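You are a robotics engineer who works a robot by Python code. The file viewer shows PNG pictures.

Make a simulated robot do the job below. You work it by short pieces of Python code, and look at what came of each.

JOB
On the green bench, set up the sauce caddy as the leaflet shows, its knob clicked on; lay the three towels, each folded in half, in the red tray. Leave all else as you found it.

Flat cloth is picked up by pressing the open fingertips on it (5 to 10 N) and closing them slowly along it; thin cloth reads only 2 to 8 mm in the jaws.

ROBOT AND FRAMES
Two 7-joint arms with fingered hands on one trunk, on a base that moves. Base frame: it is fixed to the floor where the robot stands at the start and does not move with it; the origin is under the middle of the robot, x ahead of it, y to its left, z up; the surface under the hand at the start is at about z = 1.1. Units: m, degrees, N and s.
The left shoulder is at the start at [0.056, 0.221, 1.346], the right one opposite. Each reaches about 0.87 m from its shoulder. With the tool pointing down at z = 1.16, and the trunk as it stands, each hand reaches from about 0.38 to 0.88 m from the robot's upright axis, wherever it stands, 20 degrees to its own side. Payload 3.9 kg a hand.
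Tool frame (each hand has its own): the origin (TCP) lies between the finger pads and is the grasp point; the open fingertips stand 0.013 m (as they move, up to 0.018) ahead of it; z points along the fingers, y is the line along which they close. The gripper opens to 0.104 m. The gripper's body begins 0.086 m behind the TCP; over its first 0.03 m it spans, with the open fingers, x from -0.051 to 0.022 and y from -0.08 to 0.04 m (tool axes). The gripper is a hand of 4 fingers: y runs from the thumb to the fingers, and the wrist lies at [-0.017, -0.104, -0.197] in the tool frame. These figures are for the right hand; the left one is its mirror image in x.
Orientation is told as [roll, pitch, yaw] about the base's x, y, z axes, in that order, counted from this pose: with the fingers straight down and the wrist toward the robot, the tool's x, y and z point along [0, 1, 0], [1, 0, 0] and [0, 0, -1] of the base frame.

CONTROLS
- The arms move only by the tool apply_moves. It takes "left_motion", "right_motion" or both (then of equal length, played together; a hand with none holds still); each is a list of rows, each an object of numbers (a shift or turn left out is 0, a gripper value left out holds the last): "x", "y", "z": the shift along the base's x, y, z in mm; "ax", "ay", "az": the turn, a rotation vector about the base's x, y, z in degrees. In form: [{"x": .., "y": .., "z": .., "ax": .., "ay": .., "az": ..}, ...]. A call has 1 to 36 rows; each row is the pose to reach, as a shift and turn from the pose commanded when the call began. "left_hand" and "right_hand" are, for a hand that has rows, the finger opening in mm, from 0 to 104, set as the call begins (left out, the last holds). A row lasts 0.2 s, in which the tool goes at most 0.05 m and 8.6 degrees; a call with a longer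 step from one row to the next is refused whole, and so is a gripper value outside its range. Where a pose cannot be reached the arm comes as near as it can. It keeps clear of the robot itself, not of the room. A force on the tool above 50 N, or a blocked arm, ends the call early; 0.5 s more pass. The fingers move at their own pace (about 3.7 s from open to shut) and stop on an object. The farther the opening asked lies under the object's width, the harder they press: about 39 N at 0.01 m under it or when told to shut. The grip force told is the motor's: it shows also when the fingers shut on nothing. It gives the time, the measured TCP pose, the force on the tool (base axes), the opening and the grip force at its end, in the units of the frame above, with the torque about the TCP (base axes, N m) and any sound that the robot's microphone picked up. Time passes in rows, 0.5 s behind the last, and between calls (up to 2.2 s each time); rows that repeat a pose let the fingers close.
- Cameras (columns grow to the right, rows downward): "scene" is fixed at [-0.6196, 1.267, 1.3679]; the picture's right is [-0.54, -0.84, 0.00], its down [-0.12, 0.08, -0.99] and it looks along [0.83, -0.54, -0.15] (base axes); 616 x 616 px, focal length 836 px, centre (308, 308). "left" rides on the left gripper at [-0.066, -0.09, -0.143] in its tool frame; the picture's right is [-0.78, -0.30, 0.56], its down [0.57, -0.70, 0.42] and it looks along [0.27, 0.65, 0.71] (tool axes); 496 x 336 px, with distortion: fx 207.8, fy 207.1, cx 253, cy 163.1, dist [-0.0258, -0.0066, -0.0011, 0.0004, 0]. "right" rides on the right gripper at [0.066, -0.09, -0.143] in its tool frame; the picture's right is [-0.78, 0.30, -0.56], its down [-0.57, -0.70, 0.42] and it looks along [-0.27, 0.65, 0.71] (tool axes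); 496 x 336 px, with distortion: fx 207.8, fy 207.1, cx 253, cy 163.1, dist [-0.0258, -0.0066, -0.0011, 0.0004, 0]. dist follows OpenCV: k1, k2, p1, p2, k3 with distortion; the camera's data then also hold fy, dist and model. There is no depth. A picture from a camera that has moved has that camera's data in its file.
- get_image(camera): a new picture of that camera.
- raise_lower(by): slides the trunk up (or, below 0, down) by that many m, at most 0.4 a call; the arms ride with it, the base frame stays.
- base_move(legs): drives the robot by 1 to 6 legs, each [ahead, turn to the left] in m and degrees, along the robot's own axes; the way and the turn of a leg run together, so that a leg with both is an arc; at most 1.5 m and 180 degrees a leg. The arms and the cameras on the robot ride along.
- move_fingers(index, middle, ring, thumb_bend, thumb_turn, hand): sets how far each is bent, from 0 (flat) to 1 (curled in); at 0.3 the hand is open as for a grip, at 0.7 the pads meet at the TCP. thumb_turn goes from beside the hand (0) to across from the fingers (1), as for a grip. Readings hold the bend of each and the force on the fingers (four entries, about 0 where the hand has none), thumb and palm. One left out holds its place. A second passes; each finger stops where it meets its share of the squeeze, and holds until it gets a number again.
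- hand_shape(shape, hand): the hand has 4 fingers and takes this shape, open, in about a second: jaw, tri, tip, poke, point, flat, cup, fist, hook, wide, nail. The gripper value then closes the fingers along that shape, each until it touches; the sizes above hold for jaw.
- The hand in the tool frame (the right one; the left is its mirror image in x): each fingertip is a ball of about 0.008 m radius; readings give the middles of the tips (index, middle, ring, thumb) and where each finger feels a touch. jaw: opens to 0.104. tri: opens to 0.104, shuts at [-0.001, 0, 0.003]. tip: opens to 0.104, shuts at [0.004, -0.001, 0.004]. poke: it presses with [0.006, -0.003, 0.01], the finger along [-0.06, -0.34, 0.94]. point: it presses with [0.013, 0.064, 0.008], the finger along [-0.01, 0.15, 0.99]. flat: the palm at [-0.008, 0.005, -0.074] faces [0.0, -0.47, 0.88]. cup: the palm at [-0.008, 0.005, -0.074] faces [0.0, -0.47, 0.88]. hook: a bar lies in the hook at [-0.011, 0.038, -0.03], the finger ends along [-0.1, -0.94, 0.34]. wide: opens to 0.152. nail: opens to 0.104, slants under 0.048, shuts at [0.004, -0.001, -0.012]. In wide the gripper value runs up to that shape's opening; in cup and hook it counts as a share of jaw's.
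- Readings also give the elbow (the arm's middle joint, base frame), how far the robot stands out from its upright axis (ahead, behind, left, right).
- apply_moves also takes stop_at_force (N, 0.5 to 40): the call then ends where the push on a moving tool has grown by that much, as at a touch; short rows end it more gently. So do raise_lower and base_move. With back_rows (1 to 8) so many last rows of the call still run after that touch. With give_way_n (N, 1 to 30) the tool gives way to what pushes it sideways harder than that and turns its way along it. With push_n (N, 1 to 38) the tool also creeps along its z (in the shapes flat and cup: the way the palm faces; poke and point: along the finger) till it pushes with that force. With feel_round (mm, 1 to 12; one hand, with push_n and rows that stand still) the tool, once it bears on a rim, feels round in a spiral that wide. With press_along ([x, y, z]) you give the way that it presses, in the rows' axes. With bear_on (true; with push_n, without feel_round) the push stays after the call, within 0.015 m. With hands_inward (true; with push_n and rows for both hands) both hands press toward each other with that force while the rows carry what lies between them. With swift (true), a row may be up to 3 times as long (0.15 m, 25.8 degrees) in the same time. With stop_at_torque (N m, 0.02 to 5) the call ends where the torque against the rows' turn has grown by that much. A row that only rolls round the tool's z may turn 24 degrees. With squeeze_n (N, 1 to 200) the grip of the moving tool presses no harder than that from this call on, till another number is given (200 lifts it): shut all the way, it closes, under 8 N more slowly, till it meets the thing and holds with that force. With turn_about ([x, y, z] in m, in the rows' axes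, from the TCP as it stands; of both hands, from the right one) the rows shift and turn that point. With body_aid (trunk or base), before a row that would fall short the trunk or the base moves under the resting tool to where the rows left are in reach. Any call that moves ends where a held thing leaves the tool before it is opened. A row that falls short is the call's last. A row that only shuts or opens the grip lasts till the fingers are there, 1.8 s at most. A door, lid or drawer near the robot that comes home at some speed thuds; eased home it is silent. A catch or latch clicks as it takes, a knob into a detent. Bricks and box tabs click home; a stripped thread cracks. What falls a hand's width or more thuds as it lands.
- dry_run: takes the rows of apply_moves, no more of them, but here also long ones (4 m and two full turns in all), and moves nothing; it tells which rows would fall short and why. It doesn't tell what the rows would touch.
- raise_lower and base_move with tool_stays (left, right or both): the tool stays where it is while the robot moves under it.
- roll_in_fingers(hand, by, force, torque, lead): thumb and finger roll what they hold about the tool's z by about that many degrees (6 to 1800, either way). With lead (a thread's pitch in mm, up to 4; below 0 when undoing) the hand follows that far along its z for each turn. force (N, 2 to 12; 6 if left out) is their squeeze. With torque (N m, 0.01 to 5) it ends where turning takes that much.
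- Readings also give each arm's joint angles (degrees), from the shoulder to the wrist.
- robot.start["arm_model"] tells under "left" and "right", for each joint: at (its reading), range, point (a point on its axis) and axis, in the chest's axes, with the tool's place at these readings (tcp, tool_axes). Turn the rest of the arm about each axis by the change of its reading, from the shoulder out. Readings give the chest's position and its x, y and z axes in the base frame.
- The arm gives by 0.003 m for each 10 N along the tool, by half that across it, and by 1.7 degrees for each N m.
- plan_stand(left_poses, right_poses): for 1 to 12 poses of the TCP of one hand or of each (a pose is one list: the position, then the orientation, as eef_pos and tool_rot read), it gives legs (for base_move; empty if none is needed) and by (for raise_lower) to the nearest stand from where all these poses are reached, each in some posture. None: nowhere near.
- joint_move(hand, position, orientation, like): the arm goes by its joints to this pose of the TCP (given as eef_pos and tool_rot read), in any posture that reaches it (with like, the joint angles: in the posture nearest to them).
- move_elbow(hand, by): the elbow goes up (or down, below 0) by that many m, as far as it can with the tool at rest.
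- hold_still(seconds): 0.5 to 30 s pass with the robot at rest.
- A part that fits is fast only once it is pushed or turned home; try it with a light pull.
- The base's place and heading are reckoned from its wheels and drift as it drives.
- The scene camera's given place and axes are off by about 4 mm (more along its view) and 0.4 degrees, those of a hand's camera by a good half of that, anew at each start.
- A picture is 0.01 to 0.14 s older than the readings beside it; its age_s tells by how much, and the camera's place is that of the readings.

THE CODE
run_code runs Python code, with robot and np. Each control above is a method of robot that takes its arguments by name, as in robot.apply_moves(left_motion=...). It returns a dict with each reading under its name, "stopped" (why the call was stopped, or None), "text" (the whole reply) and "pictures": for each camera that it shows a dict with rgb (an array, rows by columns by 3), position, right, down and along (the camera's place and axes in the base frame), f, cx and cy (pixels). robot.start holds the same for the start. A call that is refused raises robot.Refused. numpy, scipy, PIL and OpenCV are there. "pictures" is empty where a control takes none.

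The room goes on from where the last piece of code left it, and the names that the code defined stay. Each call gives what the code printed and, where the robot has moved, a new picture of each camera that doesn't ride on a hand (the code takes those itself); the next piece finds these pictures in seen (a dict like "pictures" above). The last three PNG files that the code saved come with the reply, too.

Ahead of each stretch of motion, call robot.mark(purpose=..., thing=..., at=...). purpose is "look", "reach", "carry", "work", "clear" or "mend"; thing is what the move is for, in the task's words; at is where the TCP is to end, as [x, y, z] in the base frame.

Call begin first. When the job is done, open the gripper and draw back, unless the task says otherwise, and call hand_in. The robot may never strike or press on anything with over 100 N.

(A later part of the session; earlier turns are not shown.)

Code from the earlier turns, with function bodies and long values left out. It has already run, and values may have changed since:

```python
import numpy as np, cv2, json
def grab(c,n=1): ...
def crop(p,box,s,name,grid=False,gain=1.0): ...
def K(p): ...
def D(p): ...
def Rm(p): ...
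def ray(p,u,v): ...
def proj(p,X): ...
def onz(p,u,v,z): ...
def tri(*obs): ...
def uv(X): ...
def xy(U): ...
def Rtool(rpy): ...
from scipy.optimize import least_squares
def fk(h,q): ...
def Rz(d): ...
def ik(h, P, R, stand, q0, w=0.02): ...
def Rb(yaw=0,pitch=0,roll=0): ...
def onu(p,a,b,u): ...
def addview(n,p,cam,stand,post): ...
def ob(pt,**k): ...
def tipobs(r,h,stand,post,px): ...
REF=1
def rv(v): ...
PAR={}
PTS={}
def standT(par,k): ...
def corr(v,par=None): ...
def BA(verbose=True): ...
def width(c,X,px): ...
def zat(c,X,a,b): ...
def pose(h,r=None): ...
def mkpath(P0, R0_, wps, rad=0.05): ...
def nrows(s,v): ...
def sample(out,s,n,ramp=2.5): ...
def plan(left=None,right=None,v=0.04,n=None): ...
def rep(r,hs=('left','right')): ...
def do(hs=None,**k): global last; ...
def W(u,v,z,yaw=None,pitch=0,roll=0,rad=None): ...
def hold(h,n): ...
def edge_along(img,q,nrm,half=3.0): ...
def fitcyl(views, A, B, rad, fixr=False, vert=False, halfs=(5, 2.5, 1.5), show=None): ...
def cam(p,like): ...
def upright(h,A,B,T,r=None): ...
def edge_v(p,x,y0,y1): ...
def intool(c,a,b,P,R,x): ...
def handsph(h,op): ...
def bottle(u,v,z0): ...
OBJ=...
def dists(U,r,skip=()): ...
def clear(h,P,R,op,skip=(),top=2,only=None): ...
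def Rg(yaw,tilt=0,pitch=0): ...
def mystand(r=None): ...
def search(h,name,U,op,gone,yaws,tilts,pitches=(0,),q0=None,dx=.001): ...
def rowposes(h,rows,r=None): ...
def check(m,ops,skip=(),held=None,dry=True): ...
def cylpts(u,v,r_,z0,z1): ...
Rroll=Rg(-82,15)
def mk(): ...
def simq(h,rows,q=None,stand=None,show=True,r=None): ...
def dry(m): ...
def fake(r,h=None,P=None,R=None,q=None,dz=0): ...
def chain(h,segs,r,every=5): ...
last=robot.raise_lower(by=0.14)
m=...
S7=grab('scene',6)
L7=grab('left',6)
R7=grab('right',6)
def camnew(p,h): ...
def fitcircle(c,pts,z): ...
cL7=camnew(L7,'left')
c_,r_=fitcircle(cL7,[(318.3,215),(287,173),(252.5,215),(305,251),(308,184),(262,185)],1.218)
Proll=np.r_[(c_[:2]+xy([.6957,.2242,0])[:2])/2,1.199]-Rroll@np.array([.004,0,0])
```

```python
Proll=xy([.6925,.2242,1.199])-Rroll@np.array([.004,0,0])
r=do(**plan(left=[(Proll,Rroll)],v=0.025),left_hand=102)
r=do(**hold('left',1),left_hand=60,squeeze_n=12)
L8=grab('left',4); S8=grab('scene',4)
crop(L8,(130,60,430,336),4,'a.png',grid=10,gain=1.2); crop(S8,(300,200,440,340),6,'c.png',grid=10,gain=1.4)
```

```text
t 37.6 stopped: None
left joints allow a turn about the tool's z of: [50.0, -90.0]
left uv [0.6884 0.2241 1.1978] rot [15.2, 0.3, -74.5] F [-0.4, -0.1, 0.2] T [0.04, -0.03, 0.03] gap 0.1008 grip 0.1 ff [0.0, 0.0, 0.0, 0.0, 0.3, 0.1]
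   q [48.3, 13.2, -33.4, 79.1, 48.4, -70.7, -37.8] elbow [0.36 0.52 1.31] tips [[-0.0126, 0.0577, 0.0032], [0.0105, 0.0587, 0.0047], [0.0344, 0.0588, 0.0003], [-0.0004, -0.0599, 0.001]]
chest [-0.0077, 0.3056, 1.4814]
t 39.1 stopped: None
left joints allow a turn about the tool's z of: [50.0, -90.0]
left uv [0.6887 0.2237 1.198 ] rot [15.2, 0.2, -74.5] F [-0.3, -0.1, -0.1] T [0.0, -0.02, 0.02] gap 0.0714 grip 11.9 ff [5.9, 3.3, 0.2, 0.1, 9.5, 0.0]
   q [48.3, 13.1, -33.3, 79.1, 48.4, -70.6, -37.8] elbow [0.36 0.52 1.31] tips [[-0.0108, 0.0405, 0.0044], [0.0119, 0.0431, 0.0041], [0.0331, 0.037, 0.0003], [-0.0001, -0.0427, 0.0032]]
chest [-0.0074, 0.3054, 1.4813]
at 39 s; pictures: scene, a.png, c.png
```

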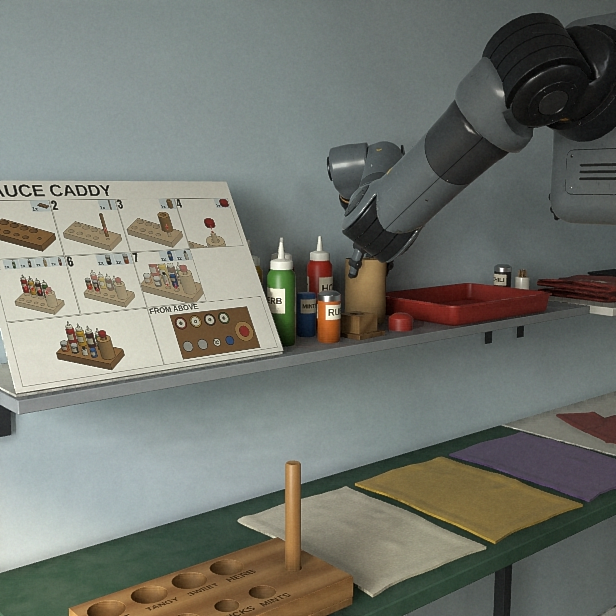

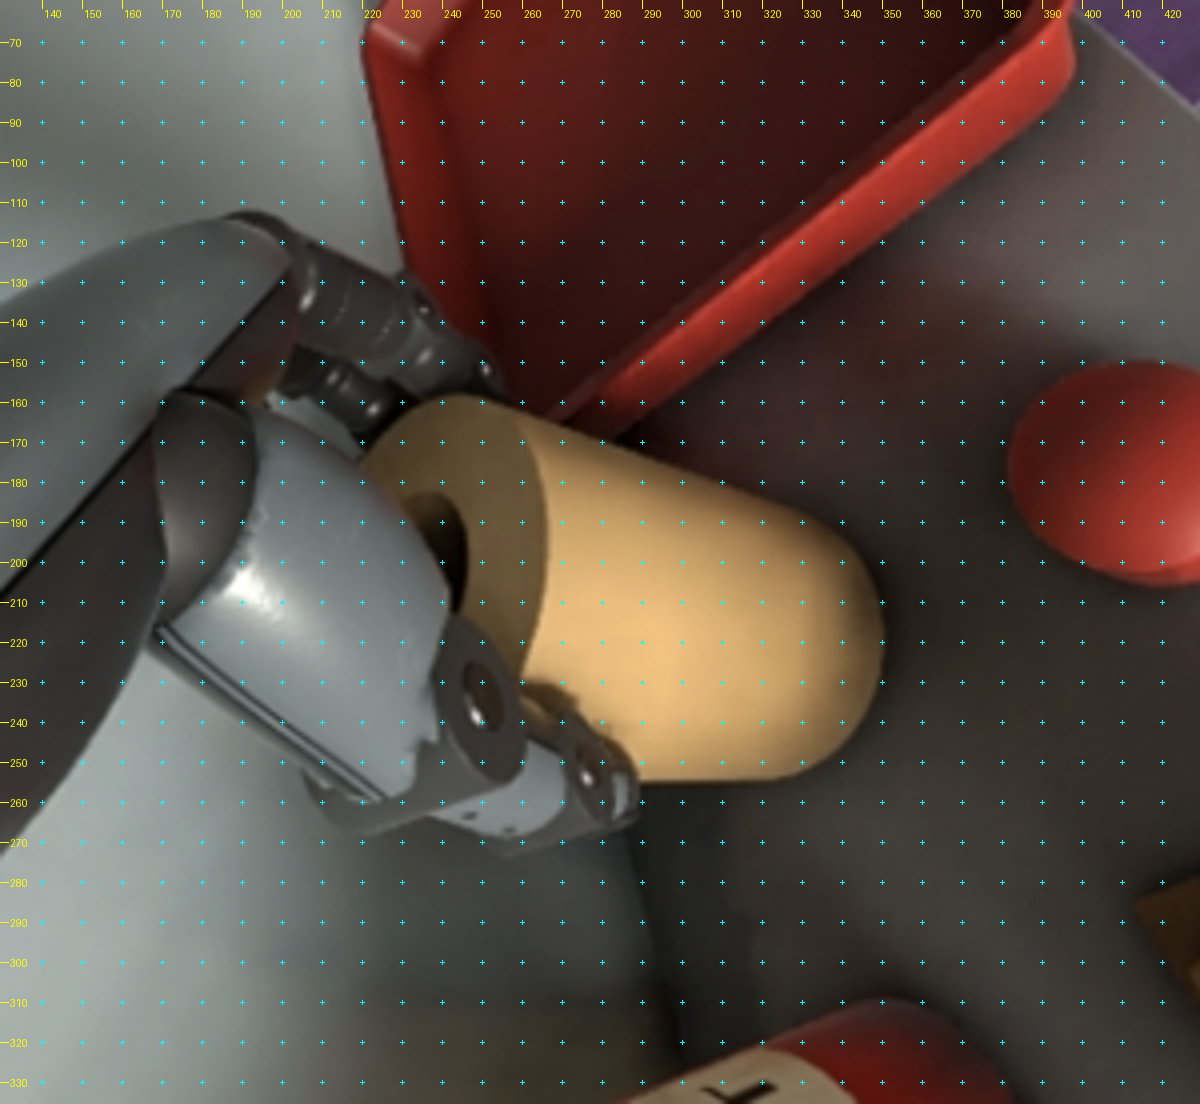

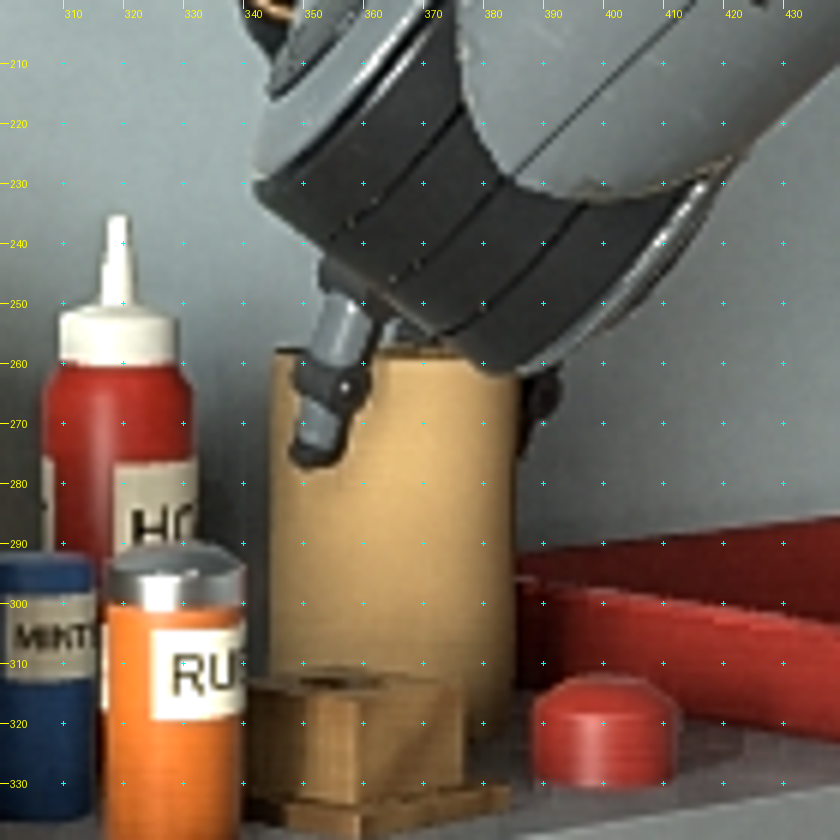

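```python
Pl,Rl=pose('left'); 
def via(P0,R0_,Uobj0,Uobj,dyaw,rad=None):
    # pose of the hand that puts the held thing's reference point (now at Uobj0) at Uobj, turned by dyaw about the vertical
    Rq=Rz(dyaw); out=(xy(Uobj)+Rq@(P0-xy(Uobj0)),Rq@R0_); return out if rad is None else out+(rad,)
U0=[.6925,.2242,1.10]
for dy in (20,40,60):
    w=[via(Pl,Rl,U0,[.69,.224,1.175],0,.04),via(Pl,Rl,U0,[.47,.25,1.165],dy*.5,.1),via(Pl,Rl,U0,[.45,.50,1.03],dy*.9,.1),via(Pl,Rl,U0,[.4223,.6296,1.015],dy,.02),via(Pl,Rl,U0,[.4223,.6296,.992],dy)]
    chain('left',[('in%d'%dy,w),('down',[via(Pl,Rl,U0,[.4223,.6296,.82],dy)])],last)
dy=40
w=[via(Pl,Rl,U0,[.69,.224,1.175],0,.04),via(Pl,Rl,U0,[.47,.25,1.165],dy*.5,.1),via(Pl,Rl,U0,[.45,.50,1.03],dy*.9,.1),via(Pl,Rl,U0,[.4223,.6296,1.015],dy,.02),via(Pl,Rl,U0,[.4223,.6296,.992],dy)]
m=plan(left=w); check(m,dict(left=75),skip=('roll',),held=('left',cylpts(.6925,.2242,.04,1.10,1.218)))
```

```text
in20 20 maxerr 0.0 end [-27.  16.  16. 132.  52. -81. -69.] elbow [0.   0.61 1.23] min [-27.  13. -39.  80.  23. -91. -69.] max [ 50.  31.  17. 142.  53. -72.  -9.]
down 7 maxerr 0.0 end [-23.  11.  11. 104.  50. -63. -88.] elbow [0.02 0.58 1.21] min [-27.  10.  11. 104.  49. -80. -88.] max [-23.  16.  16. 132.  52. -63. -70.]
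in40 20 maxerr 0.0 end [-31.  10.  10. 136.  34. -73. -52.] elbow [-0.01  0.58  1.22] min [-31.  10. -43.  80.   8. -92. -52.] max [ 50.  32.  11. 142.  49. -72.   4.]
down 7 maxerr 0.0 end [-27.   6.   7. 108.  36. -51. -68.] elbow [0.   0.56 1.21] min [-31.   6.   7. 108.  34. -72. -68.] max [-27.   9.  10. 135.  36. -51. -52.]
in60 20 maxerr 0.0 end [-38.  41.  -6. 137.  13. -52.   4.] elbow [-0.03  0.71  1.3 ] min [-39.  13. -49.  80.   0. -94. -37.] max [ 50.  43.  -5. 142.  49. -52.  21.]
down 7 maxerr 0.0 end [-31.  24. -13. 105.   5. -32.  -6.] elbow [-0.01  0.64  1.24] min [-38.  24. -13. 105.   5. -51.  -6.] max [-31.  40.  -6. 135.  13. -32.   3.]
left 20 rows; clearance [(0, 23.7, 'wall', 'ring'), (1, 24.5, 'wall', 'ring')]
  held [(0, np.float64(7.8), 'shelf')]
hand-hand min 0.279
every row is in reach
at 39 s; pictures: scene
```

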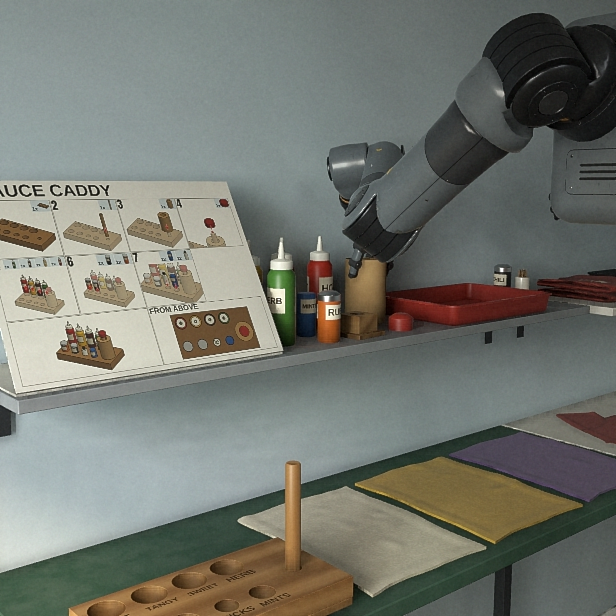

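```python
dy=25
w=[via(Pl,Rl,U0,[.69,.224,1.175],0,.04),via(Pl,Rl,U0,[.475,.24,1.165],dy*.4,.1),via(Pl,Rl,U0,[.455,.42,1.02],dy*.8,.1),via(Pl,Rl,U0,[.4223,.6296,1.012],dy,.02),via(Pl,Rl,U0,[.4223,.6296,.992],dy)]
m=plan(left=w); check(m,dict(left=75),skip=('roll',),held=('left',cylpts(.6925,.2242,.04,1.10,1.218)))
robot.mark(purpose='carry',thing='roll of the sauce caddy',at=via(Pl,Rl,U0,[.4223,.6296,.821],dy)[0].round(3).tolist())
r=do(**m)
L9=grab('left',6); S9=grab('scene',6)
crop(L9,(130,60,496,336),4,'a.png',grid=10,gain=1.2); crop(S9,(220,330,380,600),5,'c.png',grid=10,gain=1.4)
```

```text
left 20 rows; clearance [(0, 23.7, 'wall', 'ring'), (1, 24.5, 'wall', 'ring')]
  held [(0, np.float64(7.9), 'shelf')]
hand-hand min 0.276
every row is in reach
t 43.6 stopped: None
left joints allow a turn about the tool's z of: [200.0, -60.0]
left uv [0.4194 0.6271 1.0905] rot [15.1, 0.4, -49.8] F [-0.5, -0.2, -0.3] T [0.02, -0.04, 0.04] gap 0.0708 grip 12.2 ff [6.1, 3.2, 0.1, 0.1, 9.4, 0.0]
   q [-38.6, 51.0, 6.7, 134.2, 59.8, -49.7, -45.6] elbow [-0.01  0.75  1.34] tips [[-0.0101, 0.0398, 0.0041], [0.0105, 0.0428, 0.0037], [0.0331, 0.037, 0.0003], [-0.0001, -0.0427, 0.0032]]
chest [-0.0072, 0.3055, 1.4801]
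at 44 s; pictures: scene, a.png, c.png
```

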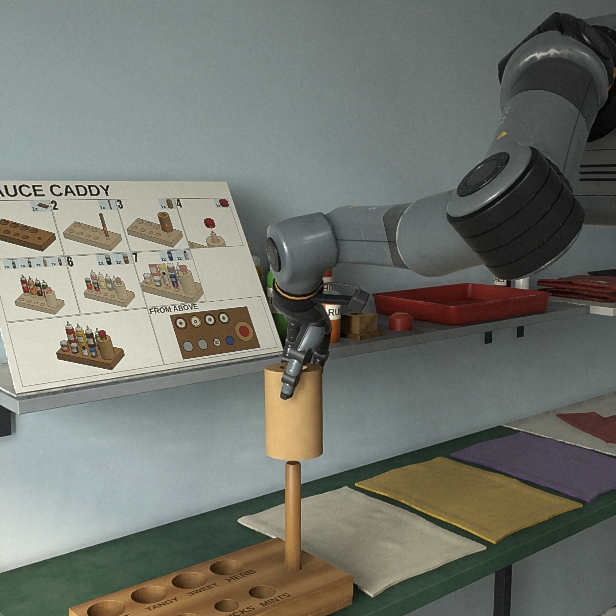

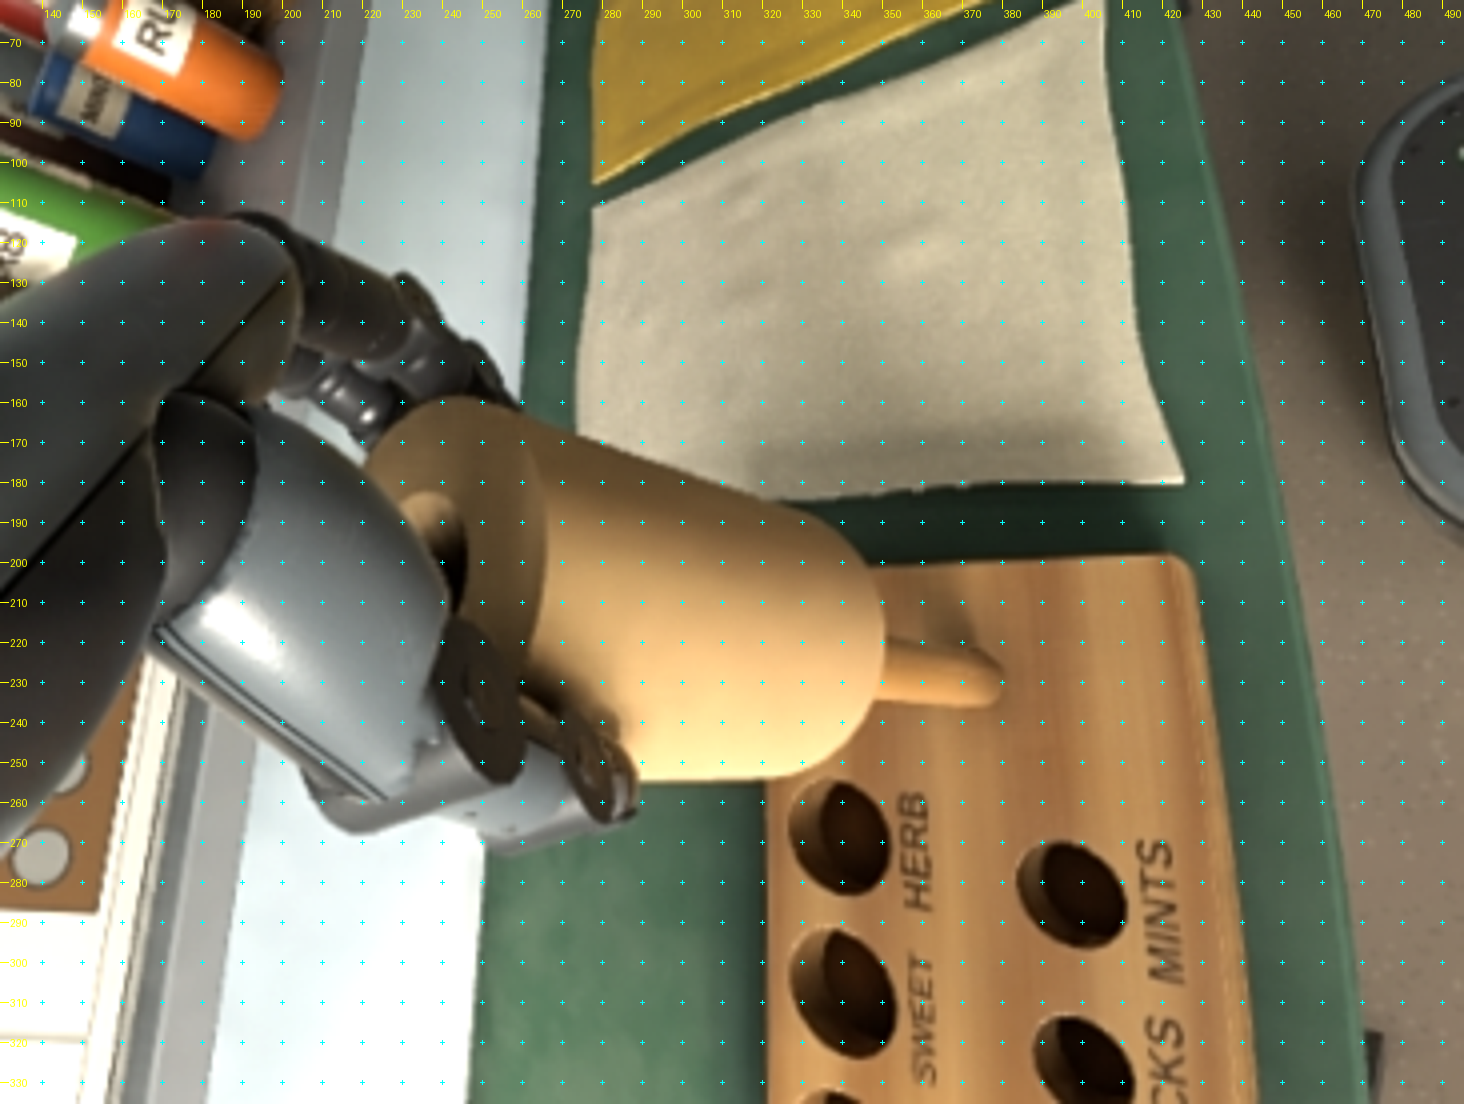

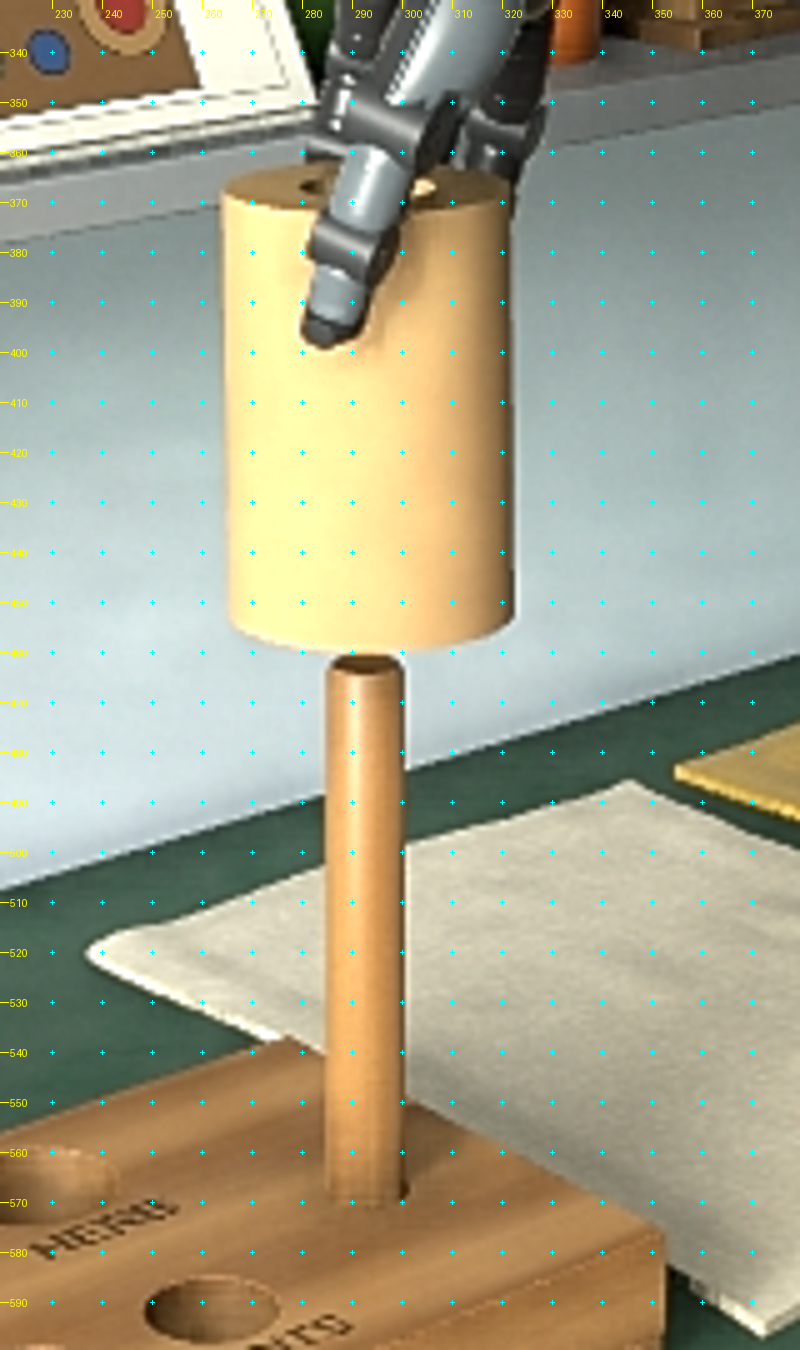

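```python
addview('L9',L9,'left',1,'l9'); ob('hHERB',L9=(339.3,268.7)); ob('hMINTS',L9=(397.3,283)); ob('hSWEET',L9=(340.3,307.7)); ob('wNL',L9=(425.7,180.3)); ob('wFR',L9=(277.3,111.3)); ob('yFL',L9=(277.7,105.5))
BA(False); print(PAR['l9'][:3]*1000,np.degrees(PAR['l9'][3:]),PAR['left'][:3]*1000,uv(PTS['hPOST']))
cL9=corr('L9'); cS9=cam(S9,'S')
A,B,rad=fitcyl([(cS9,(1.0,1.06),(1,-1)),(cL9,(1.0,1.09),(1,-1))],xy([.4223,.6296,1.11]),xy([.4223,.6296,.992]),.04,show='a.png',halfs=(3,2,1.5))
Ap,Bp,_=fitcyl([(cS9,(.83,.97),(1,-1)),(cL9,(.83,.88),(1,-1))],xy([.4223,.6296,.976]),xy([.4223,.6296,.82]),.011,fixr=True,vert=True,halfs=(3,2,1.5))
```

```text
[ 1.5456 -0.616   0.1738] [ 0.0193 -0.0476 -0.0445] [-1.2064 -1.7991  3.0671] [0.4215 0.6304 0.8216]
n [48, 41] medres px 0.18 top [0.4175 0.6314 1.11  ] bottom [0.4254 0.6249 0.992 ] dia 0.0792 tilt uv deg [-3.86  3.15]
n [48, 24] medres px 0.16 top [0.415  0.6361 0.976 ] bottom [0.415  0.6361 0.82  ] dia 0.022 tilt uv deg [0. 0.]
at 44 s; pictures: a.png
```

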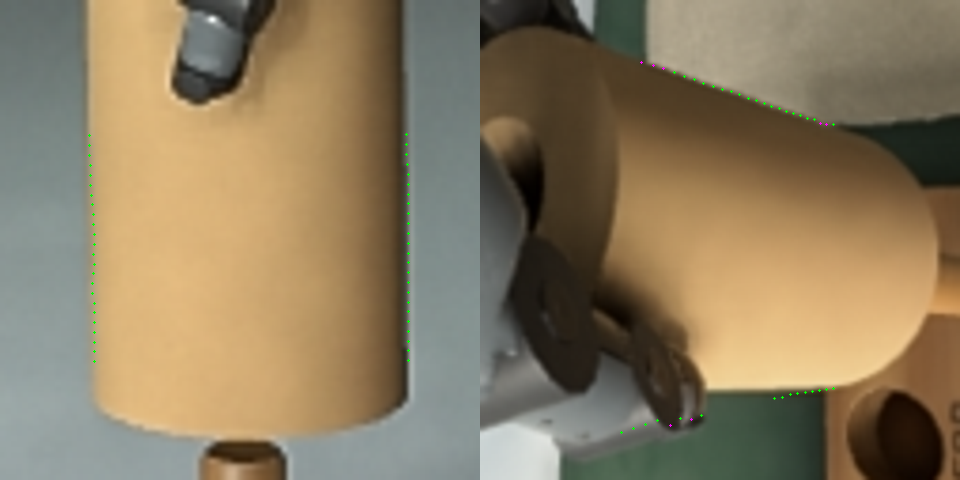

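```python
c_,r_=fitcircle(cL9,[(266,196),(262,176),(252,159),(244,158),(230,163),(221,175),(264,215),(260,228)],1.218-1.198+1.0905); print('top',uv(c_),r_)
c_,r_=fitcircle(cL9,[(350.5,218),(346,200),(335,189),(347,237),(338,248),(327,253)],1.10-1.198+1.0905); print('bottom',uv(c_),r_)
print(proj(cS9,c_), proj(cS9,[*PTS['hPOST'][:2],.976]))
```

```text
top [0.4257 0.6227 1.1105] 0.03635457007563799
bottom [0.4228 0.6249 0.9925] 0.03891889458361549
[295.0434 450.7068] [292.6045 463.144 ]
at 44 s; pictures: none, as the robot has not moved
```

```python
Pl,Rl=pose('left'); d=xy([-.002,.0035,0])
r=do(**plan(left=[(Pl+d+[0,0,-.012],Rl,.005),(Pl+d+[0,0,-.165],Rl)],v=0.022))
if not r['stopped']:
    r=do(left_motion=[{'z':-3},{'z':-6},{'z':-9},{'z':-12}],stop_at_force=2.5)
S10=grab('scene',4); L10=grab('left',4)
crop(L10,(130,60,496,336),3,'a.png',grid=10,gain=1.2); crop(S10,(220,400,380,616),5,'c.png',grid=10,gain=1.4)
```

```text
t 46.0 stopped: None
left joints allow a turn about the tool's z of: [250.0, -50.0]
left uv [0.4172 0.6305 0.9247] rot [15.0, 0.4, -50.0] F [-0.3, 0.1, -0.4] T [-0.01, -0.01, 0.01] gap 0.0708 grip 12.1 ff [6.4, 3.0, 0.0, 0.0, 9.5, 0.1]
   q [-27.7, 42.6, -11.5, 107.8, 58.0, -35.5, -61.2] elbow [0.02 0.71 1.28] tips [[-0.0101, 0.0398, 0.0041], [0.0105, 0.0428, 0.0037], [0.0331, 0.037, 0.0003], [-0.0009, -0.0432, 0.003]]
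chest [-0.0075, 0.3059, 1.4806]
t 47.1 stopped: stopped in row 3 (left hand): the force on the tool changed by as much as was asked; the commanded pose now lies on the row's line, as far along as the tool got
left joints allow a turn about the tool's z of: [250.0, -50.0]
stopped in row 3 (left hand): the force on the tool changed by as much as was asked; the commanded pose now lies on the row's line, as far along as the tool got
left uv [0.4175 0.6312 0.9221] rot [15.0, 0.4, -49.9] F [-0.4, -0.4, -0.4] T [0.03, -0.04, 0.04] gap 0.0703 grip 12.0 ff [6.5, 2.9, 0.1, 0.1, 9.4, 0.0]
   q [-27.4, 42.6, -11.7, 107.3, 58.2, -35.2, -61.5] elbow [0.02 0.71 1.28] tips [[-0.0101, 0.0398, 0.0041], [0.0105, 0.0428, 0.0037], [0.0331, 0.037, 0.0003], [-0.0009, -0.0438, 0.0029]]
chest [-0.007, 0.3063, 1.4805]
at 47 s; pictures: scene, a.png, c.png
```

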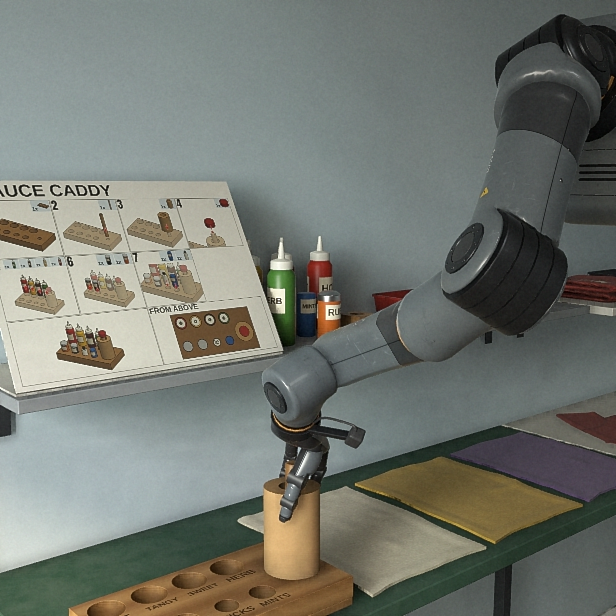

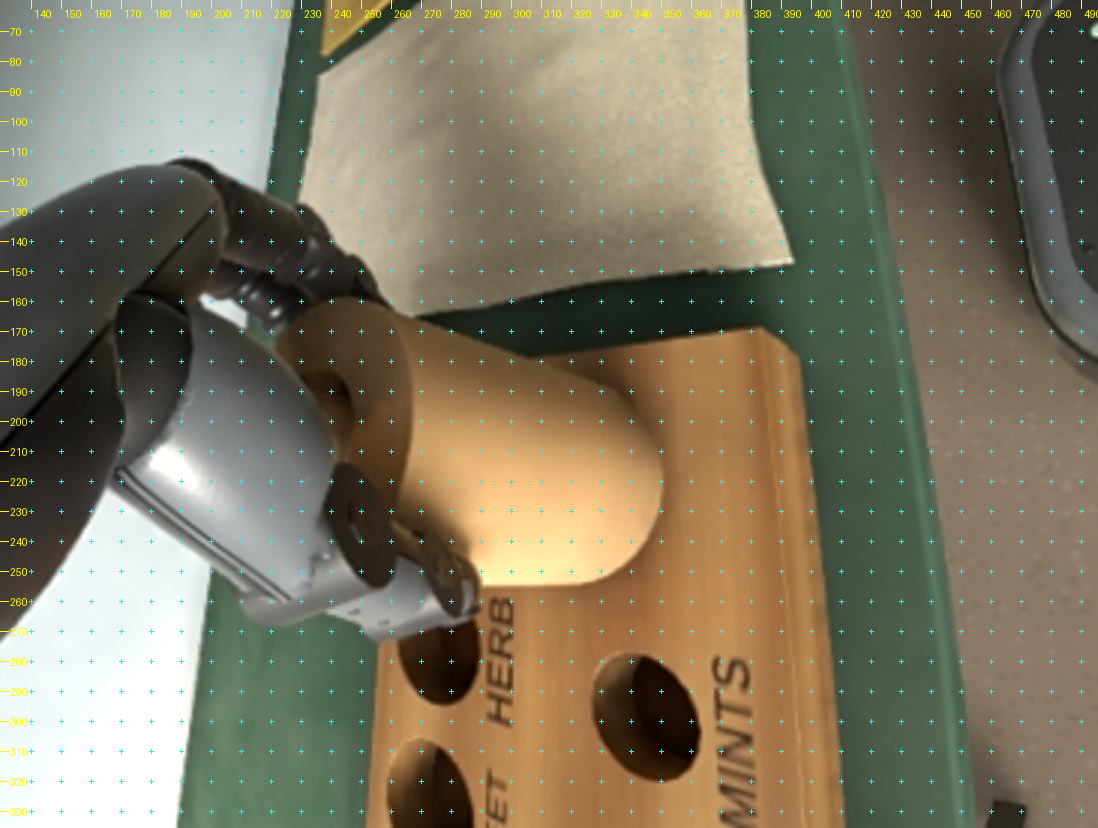

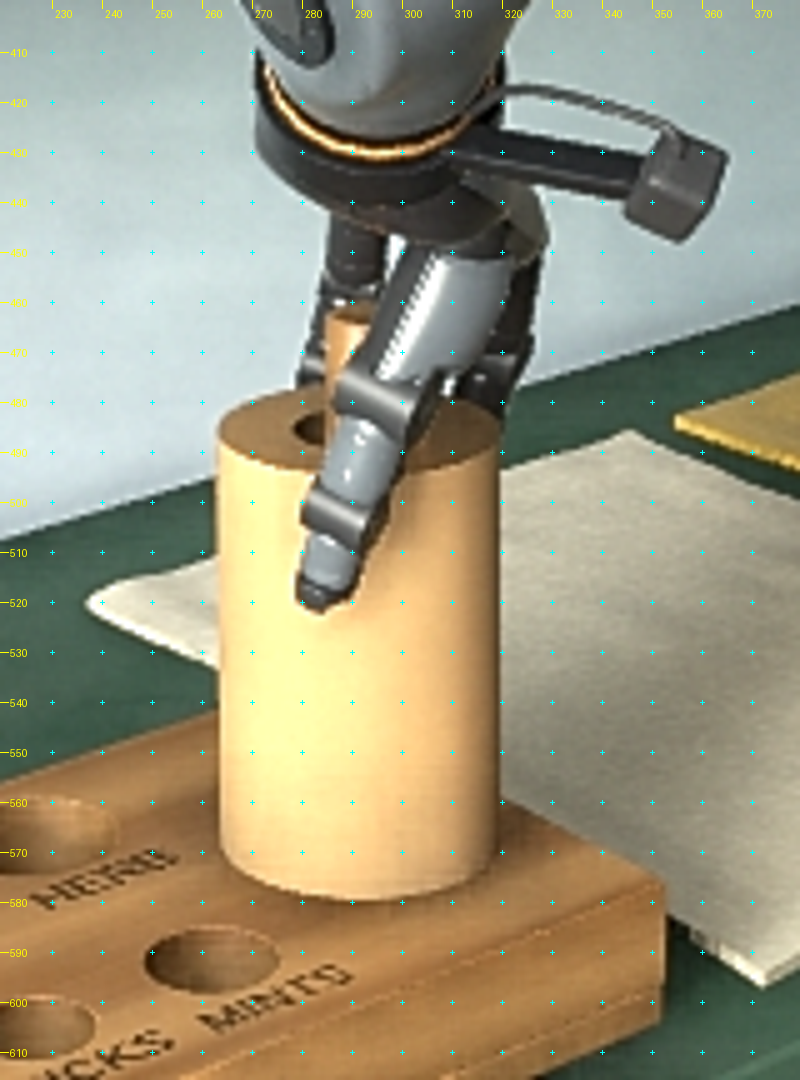

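```python
robot.mark(purpose='clear',thing='roll of the sauce caddy',at=xy([.4175,.631,1.02]).round(3).tolist())
r=do(**hold('left',1),left_hand=98)
OBJ['roll']=[(.4223,.6305,.0403,.821,.939)]
Pl,Rl=pose('left'); Rk=Rg(-10); Pk=xy([.588,.2332,1.115])-Rk@np.array([.002,0,0])
m=plan(left=[(Pl+[0,0,.11],Rl,.04),(xy([.45,.42,1.10]),Rg(-30,6),.1),(xy([.475,.26,1.185]),Rg(-12,0),.06),(Pk+[0,0,.065],Rk,.03),(Pk+[0,0,.04],Rk)])
check(m,dict(left=96)); simq('left',m['left_motion']);
```

```text
t 48.7 stopped: None
left joints allow a turn about the tool's z of: [250.0, -50.0]
left uv [0.4172 0.6309 0.9223] rot [15.1, 0.4, -49.9] F [-0.3, 0.0, 0.3] T [0.03, 0.0, 0.02] gap 0.0968 grip 0.0 ff [0.0, 0.0, 0.0, 0.0, 0.3, 0.1]
   q [-27.4, 42.6, -11.7, 107.2, 58.2, -35.2, -61.6] elbow [0.02 0.71 1.28] tips [[-0.0125, 0.0533, 0.005], [0.0104, 0.0577, 0.0039], [0.0355, 0.0568, 0.0011], [0.0004, -0.0584, 0.0022]]
chest [-0.0078, 0.3057, 1.4805]
left 18 rows; clearance [(0, 4.6, 'roll', 'middle'), (1, 8.7, 'roll', 'index'), (6, 21.4, 'shelf', 'ring'), (7, 14.6, 'shelf', 'ring'), (8, 10.4, 'shelf', 'ring'), (9, 12.4, 'shelf', 'ring')]
hand-hand min 0.24
every row is in reach
   0 [-28.  43. -11. 109.  58. -36. -61.] 0.0 [0.02 0.72 1.28]
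   4 [-33.  41.  -6. 131.  42. -50. -36.] 0.0 [-0.01  0.71  1.29]
   8 [-18.  25. -29. 135.   4. -70.   5.] 0.0 [0.05 0.63 1.22]
   12 [ 12.  18. -50. 126.  -6. -92.  44.] 0.0 [0.2  0.58 1.21]
   16 [ 30.   9. -46.  99.   1. -86.  50.] 0.0 [0.29 0.52 1.24]
   17 [ 30.  10. -47.  99.   1. -85.  50.] 0.0 [0.28 0.53 1.24]
at 49 s; pictures: scene
```

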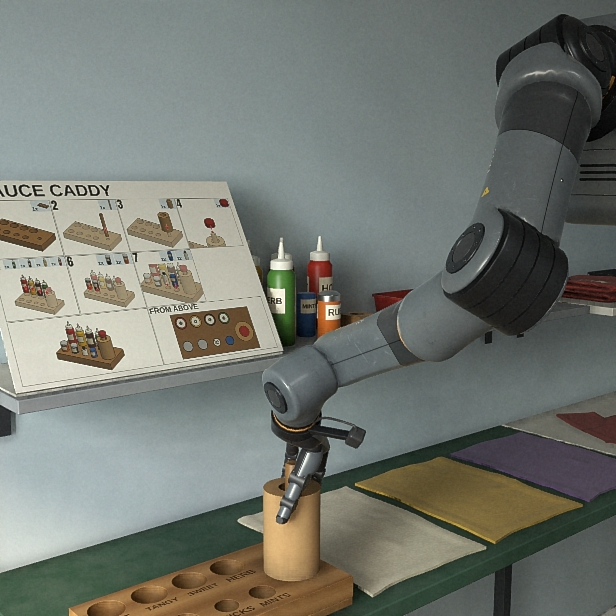

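```python
m=plan(left=[(Pl+[0,0,.11],Rl,.04),(xy([.425,.42,1.11]),Rg(-30,6),.1),(xy([.46,.26,1.19]),Rg(-12,0),.06),(Pk+[0,0,.065],Rk,.03),(Pk+[0,0,.04],Rk)])
check(m,dict(left=96))
robot.mark(purpose='reach',thing='knob of the sauce caddy',at=Pk.round(3).tolist())
r=do(**m)
S11=grab('scene',6); L11=grab('left',6)
crop(L11,(0,0,496,336),3,'a.png',grid=20,gain=1.2); crop(L11,(240,160,340,260),10,'b.png',grid=10,gain=1.3); crop(S11,(220,440,380,616),5,'c.png',grid=10,gain=1.4)
```

```text
left 19 rows; clearance [(0, 4.6, 'roll', 'middle'), (1, 8.1, 'roll', 'index')]
hand-hand min 0.24
every row is in reach
t 53.0 stopped: None
left joints allow a turn about the tool's z of: [160.0, -60.0]
left uv [0.5873 0.2316 1.1551] rot [0.2, -0.4, -2.5] F [-0.2, 0.1, 0.2] T [-0.03, 0.01, 0.0] gap 0.0968 grip 0.0 ff [0.0, 0.0, 0.0, 0.1, 0.0, 0.0]
   q [31.8, 12.6, -49.3, 99.3, 2.9, -84.9, 53.5] elbow [0.29 0.54 1.25] tips [[-0.0125, 0.0533, 0.005], [0.0104, 0.0577, 0.0039], [0.0355, 0.0568, 0.0011], [0.0001, -0.0571, 0.0017]]
chest [-0.008, 0.3058, 1.4801]
at 53 s; pictures: scene, a.png, b.png, c.png
```

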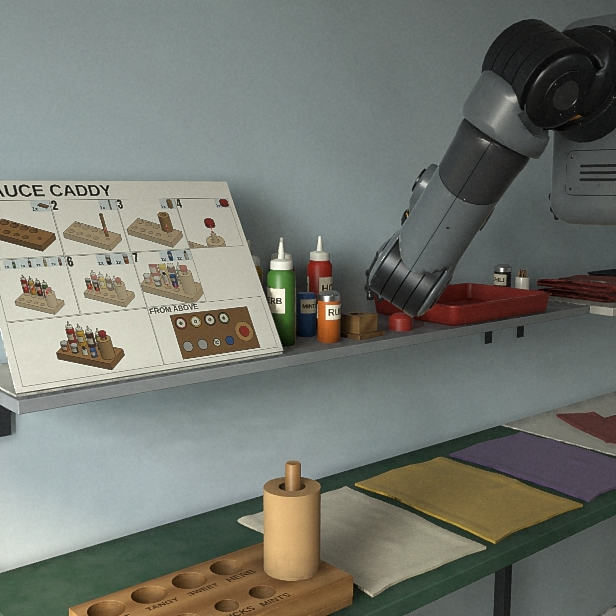

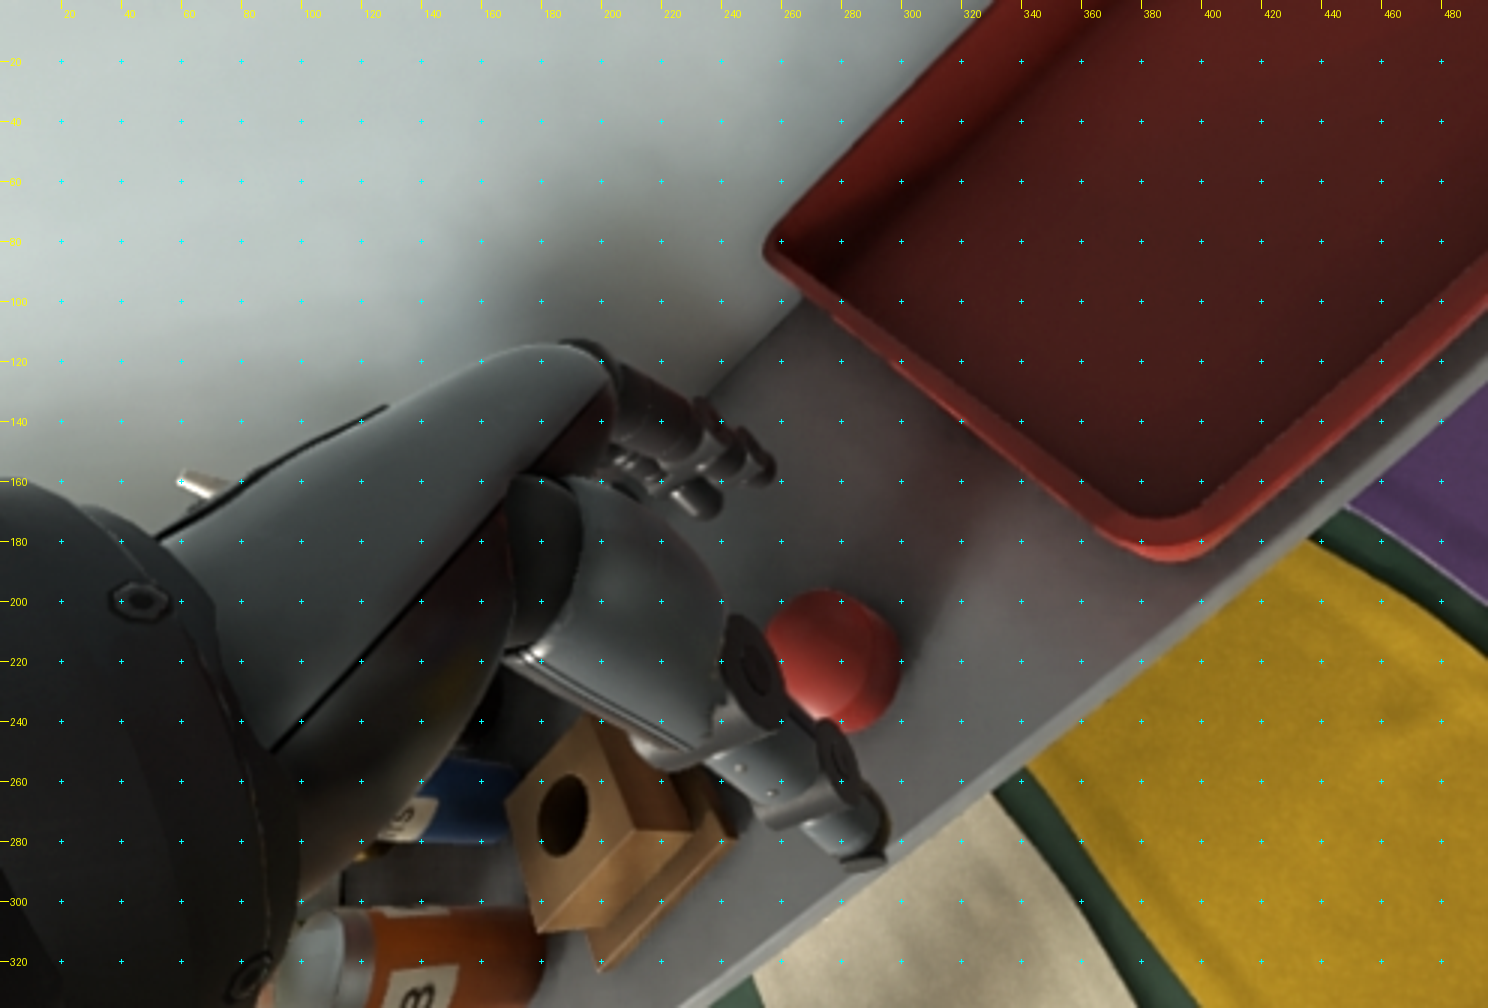

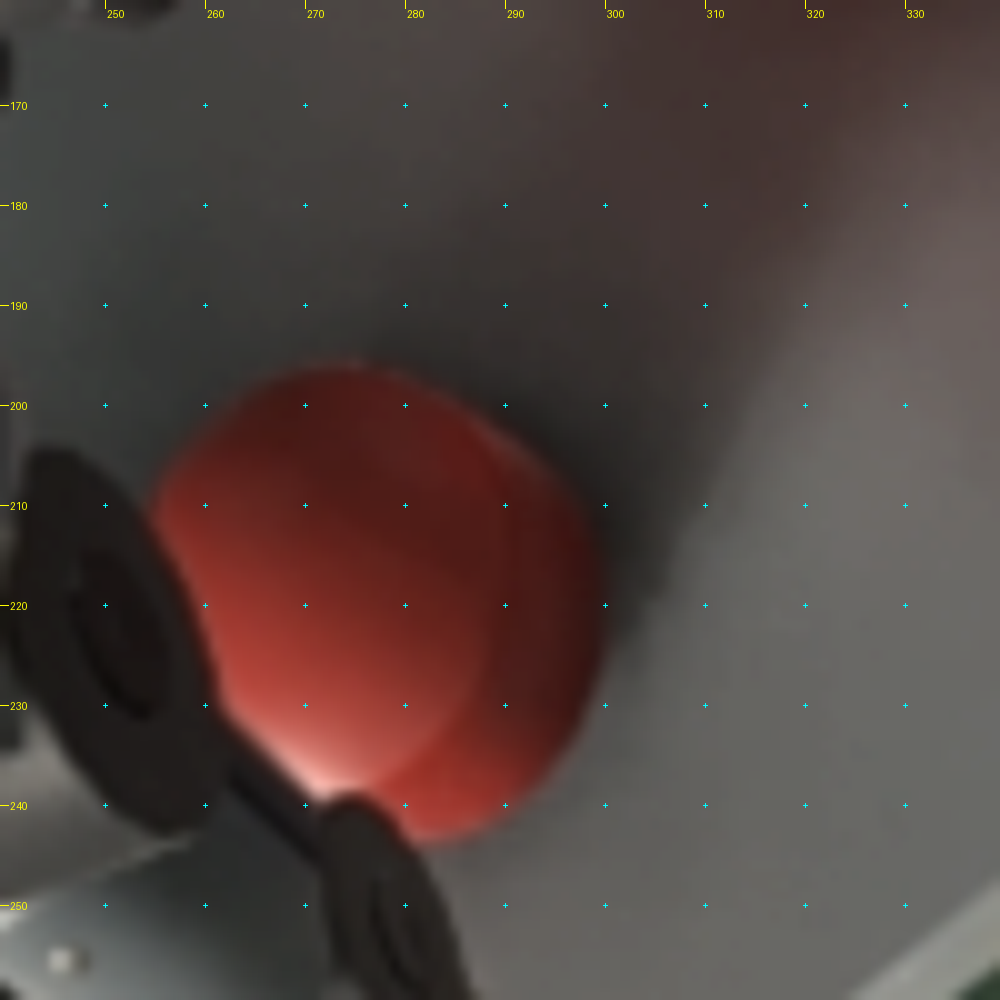

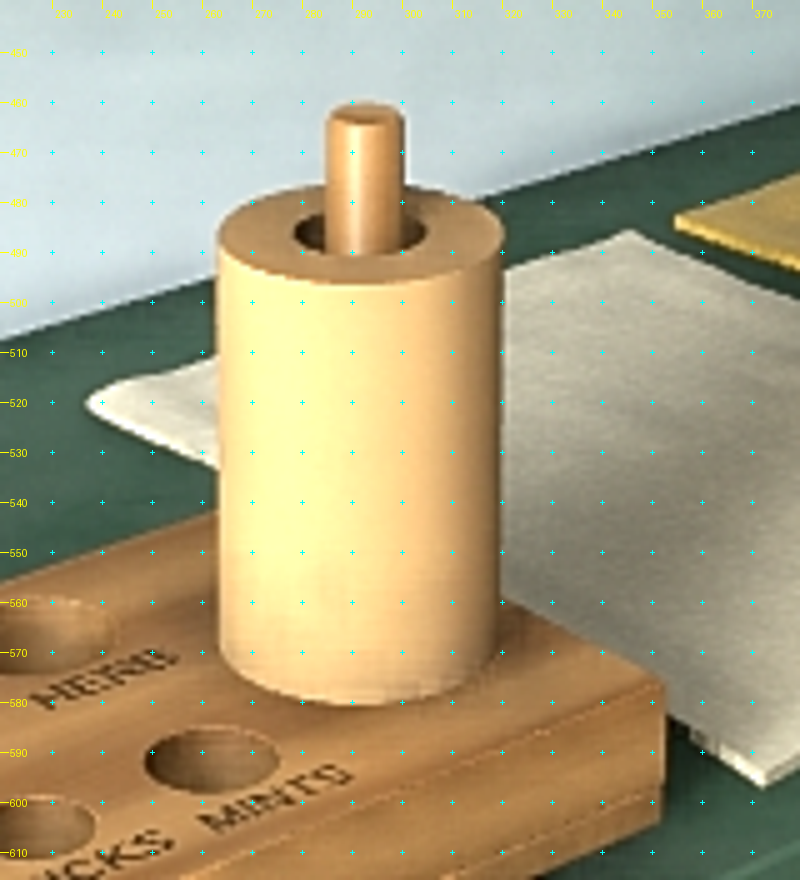

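```python
addview('L11',L11,'left',1,'l11'); addview('L7',L7,'left',1,'l7')
ob('holderNR',L11=(245,278.3)); ob('holderNL',L11=(199.5,323)); ob('hottip',L11=(59.5,160.5)); ob('rolltop',L7=(281.5,214.7)); ob('holdhole',L11=(187.3,271.3),S=(356.5,313.2),R1=(179.3,193.3),R2=(188,236.5))
BA(); 
cL11=camnew(L11,'left')
c_,r_=fitcircle(cL11,[(300,219),(298,210),(294.5,206),(298.5,230),(294,237.5),(288,242.3),(282,243.7)],1.10); print('bottom',uv(c_),r_)
c2_,r_=fitcircle(cL11,[(272,195.7),(264,199),(257,206),(280,197),(288.7,212),(288,226),(283,234),(276,238.5)],1.118); print('rim',uv(c2_),r_)
print(uv(PTS['knobc']),uv(PTS['holdhole']),uv(onz(cL11,187.3,271.3,1.135)))
```

```text
S rms 0.27 {'leafBR': [-0.2, -1.1]}
L0 rms 0.3 {'bFR': [-0.5, -1.0]}
R0 rms 0.23 {}
L1 rms 0.29 {}
R1 rms 0.3 {}
L2 rms 0.21 {}
R2 rms 0.31 {}
L4 rms 0.09 {}
R4 rms 0.27 {}
L9 rms 0.2 {}
L11 rms 0.43 {}
L7 rms 0.1 {}
tips rms 0.5543476352864616
scene [ 1.   4.5 -2.6] [-0.03  0.12 -0.13]
left [-1.7 -1.1  2.4] [0.21 0.06 0.31]
right [-1.6  0.6 -7.2] [-0.13 -0.38  0.1 ]
st0 [ 2.94  6.5  -0.47] []
l0 [-0.  -1.3  0.3] [-0.02  0.05 -0.06]
r0 [-0.9  0.3 -0.4] [-0.02  0.06  0.03]
l2 [ 0.1 -0.2 -0.1] [-0.01 -0.05 -0.05]
r2 [-0.1  1.7  0. ] [-0.01  0.02  0.03]
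l4 [ 0.  -0.2  0.1] [-0.02  0.   -0.02]
r4 [-0.5  0.8 -0.7] [ 0.08  0.08 -0.06]
l9 [ 1.1 -1.  -0.1] [ 0.   -0.01 -0.07]
l11 [-0.7 -0.5  0.7] [0.02 0.01 0.06]
l7 [1.2 0.6 0.7] [ 0.01 -0.04  0.02]
bottom [0.591  0.2364 1.1   ] 0.022585177707843348
rim [0.5926 0.2375 1.118 ] 0.02181376118941263
[0.5881 0.2358 1.1116] [0.5972 0.3386 1.1374] [0.5998 0.341  1.135 ]
at 53 s; pictures: none, as the robot has not moved
```

```python
Pk=xy([.5912,.2365,1.1158])-Rk@np.array([.001,0,0])
r=do(**plan(left=[(Pk+[0,0,.02],Rk,.01),(Pk,Rk)],v=0.012),left_hand=58,stop_at_force=4)
r=do(**hold('left',1),left_hand=25,squeeze_n=40)
L12=grab('left',6); S12=grab('scene',4)
crop(L12,(200,140,320,260),8,'b.png',grid=10,gain=1.5); crop(S12,(350,260,450,350),8,'c.png',grid=10,gain=1.4)
```

```text
t 55.1 stopped: None
left joints allow a turn about the tool's z of: [140.0, -60.0]
left uv [0.5921 0.2354 1.1153] rot [0.0, 0.3, -2.6] F [0.0, 0.2, 0.0] T [-0.04, -0.01, -0.01] gap 0.058 grip 0.0 ff [0.0, 0.0, 0.0, 0.1, 0.1, 0.1]
   q [29.8, 12.8, -50.4, 94.9, 2.0, -79.2, 54.0] elbow [0.28 0.54 1.24] tips [[-0.0096, 0.0356, 0.005], [0.0112, 0.0367, 0.0042], [0.0332, 0.0369, 0.0008], [0.0002, -0.0376, 0.0031]]
chest [-0.0076, 0.3056, 1.4801]
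t 56.4 stopped: None
left joints allow a turn about the tool's z of: [140.0, -60.0]
left uv [0.5921 0.2353 1.1154] rot [0.0, 0.3, -2.6] F [0.1, -0.2, 0.3] T [0.02, 0.02, 0.01] gap 0.0294 grip 27.8 ff [20.2, 14.8, 0.1, 0.0, 32.7, 0.1]
   q [29.8, 12.8, -50.4, 94.9, 2.0, -79.2, 54.0] elbow [0.28 0.54 1.24] tips [[-0.0093, 0.0251, 0.0045], [0.0111, 0.0271, 0.0045], [0.0307, 0.0171, 0.0005], [0.002, -0.0233, 0.0014]]
chest [-0.0076, 0.3056, 1.4801]
at 56 s; pictures: scene, b.png, c.png
```

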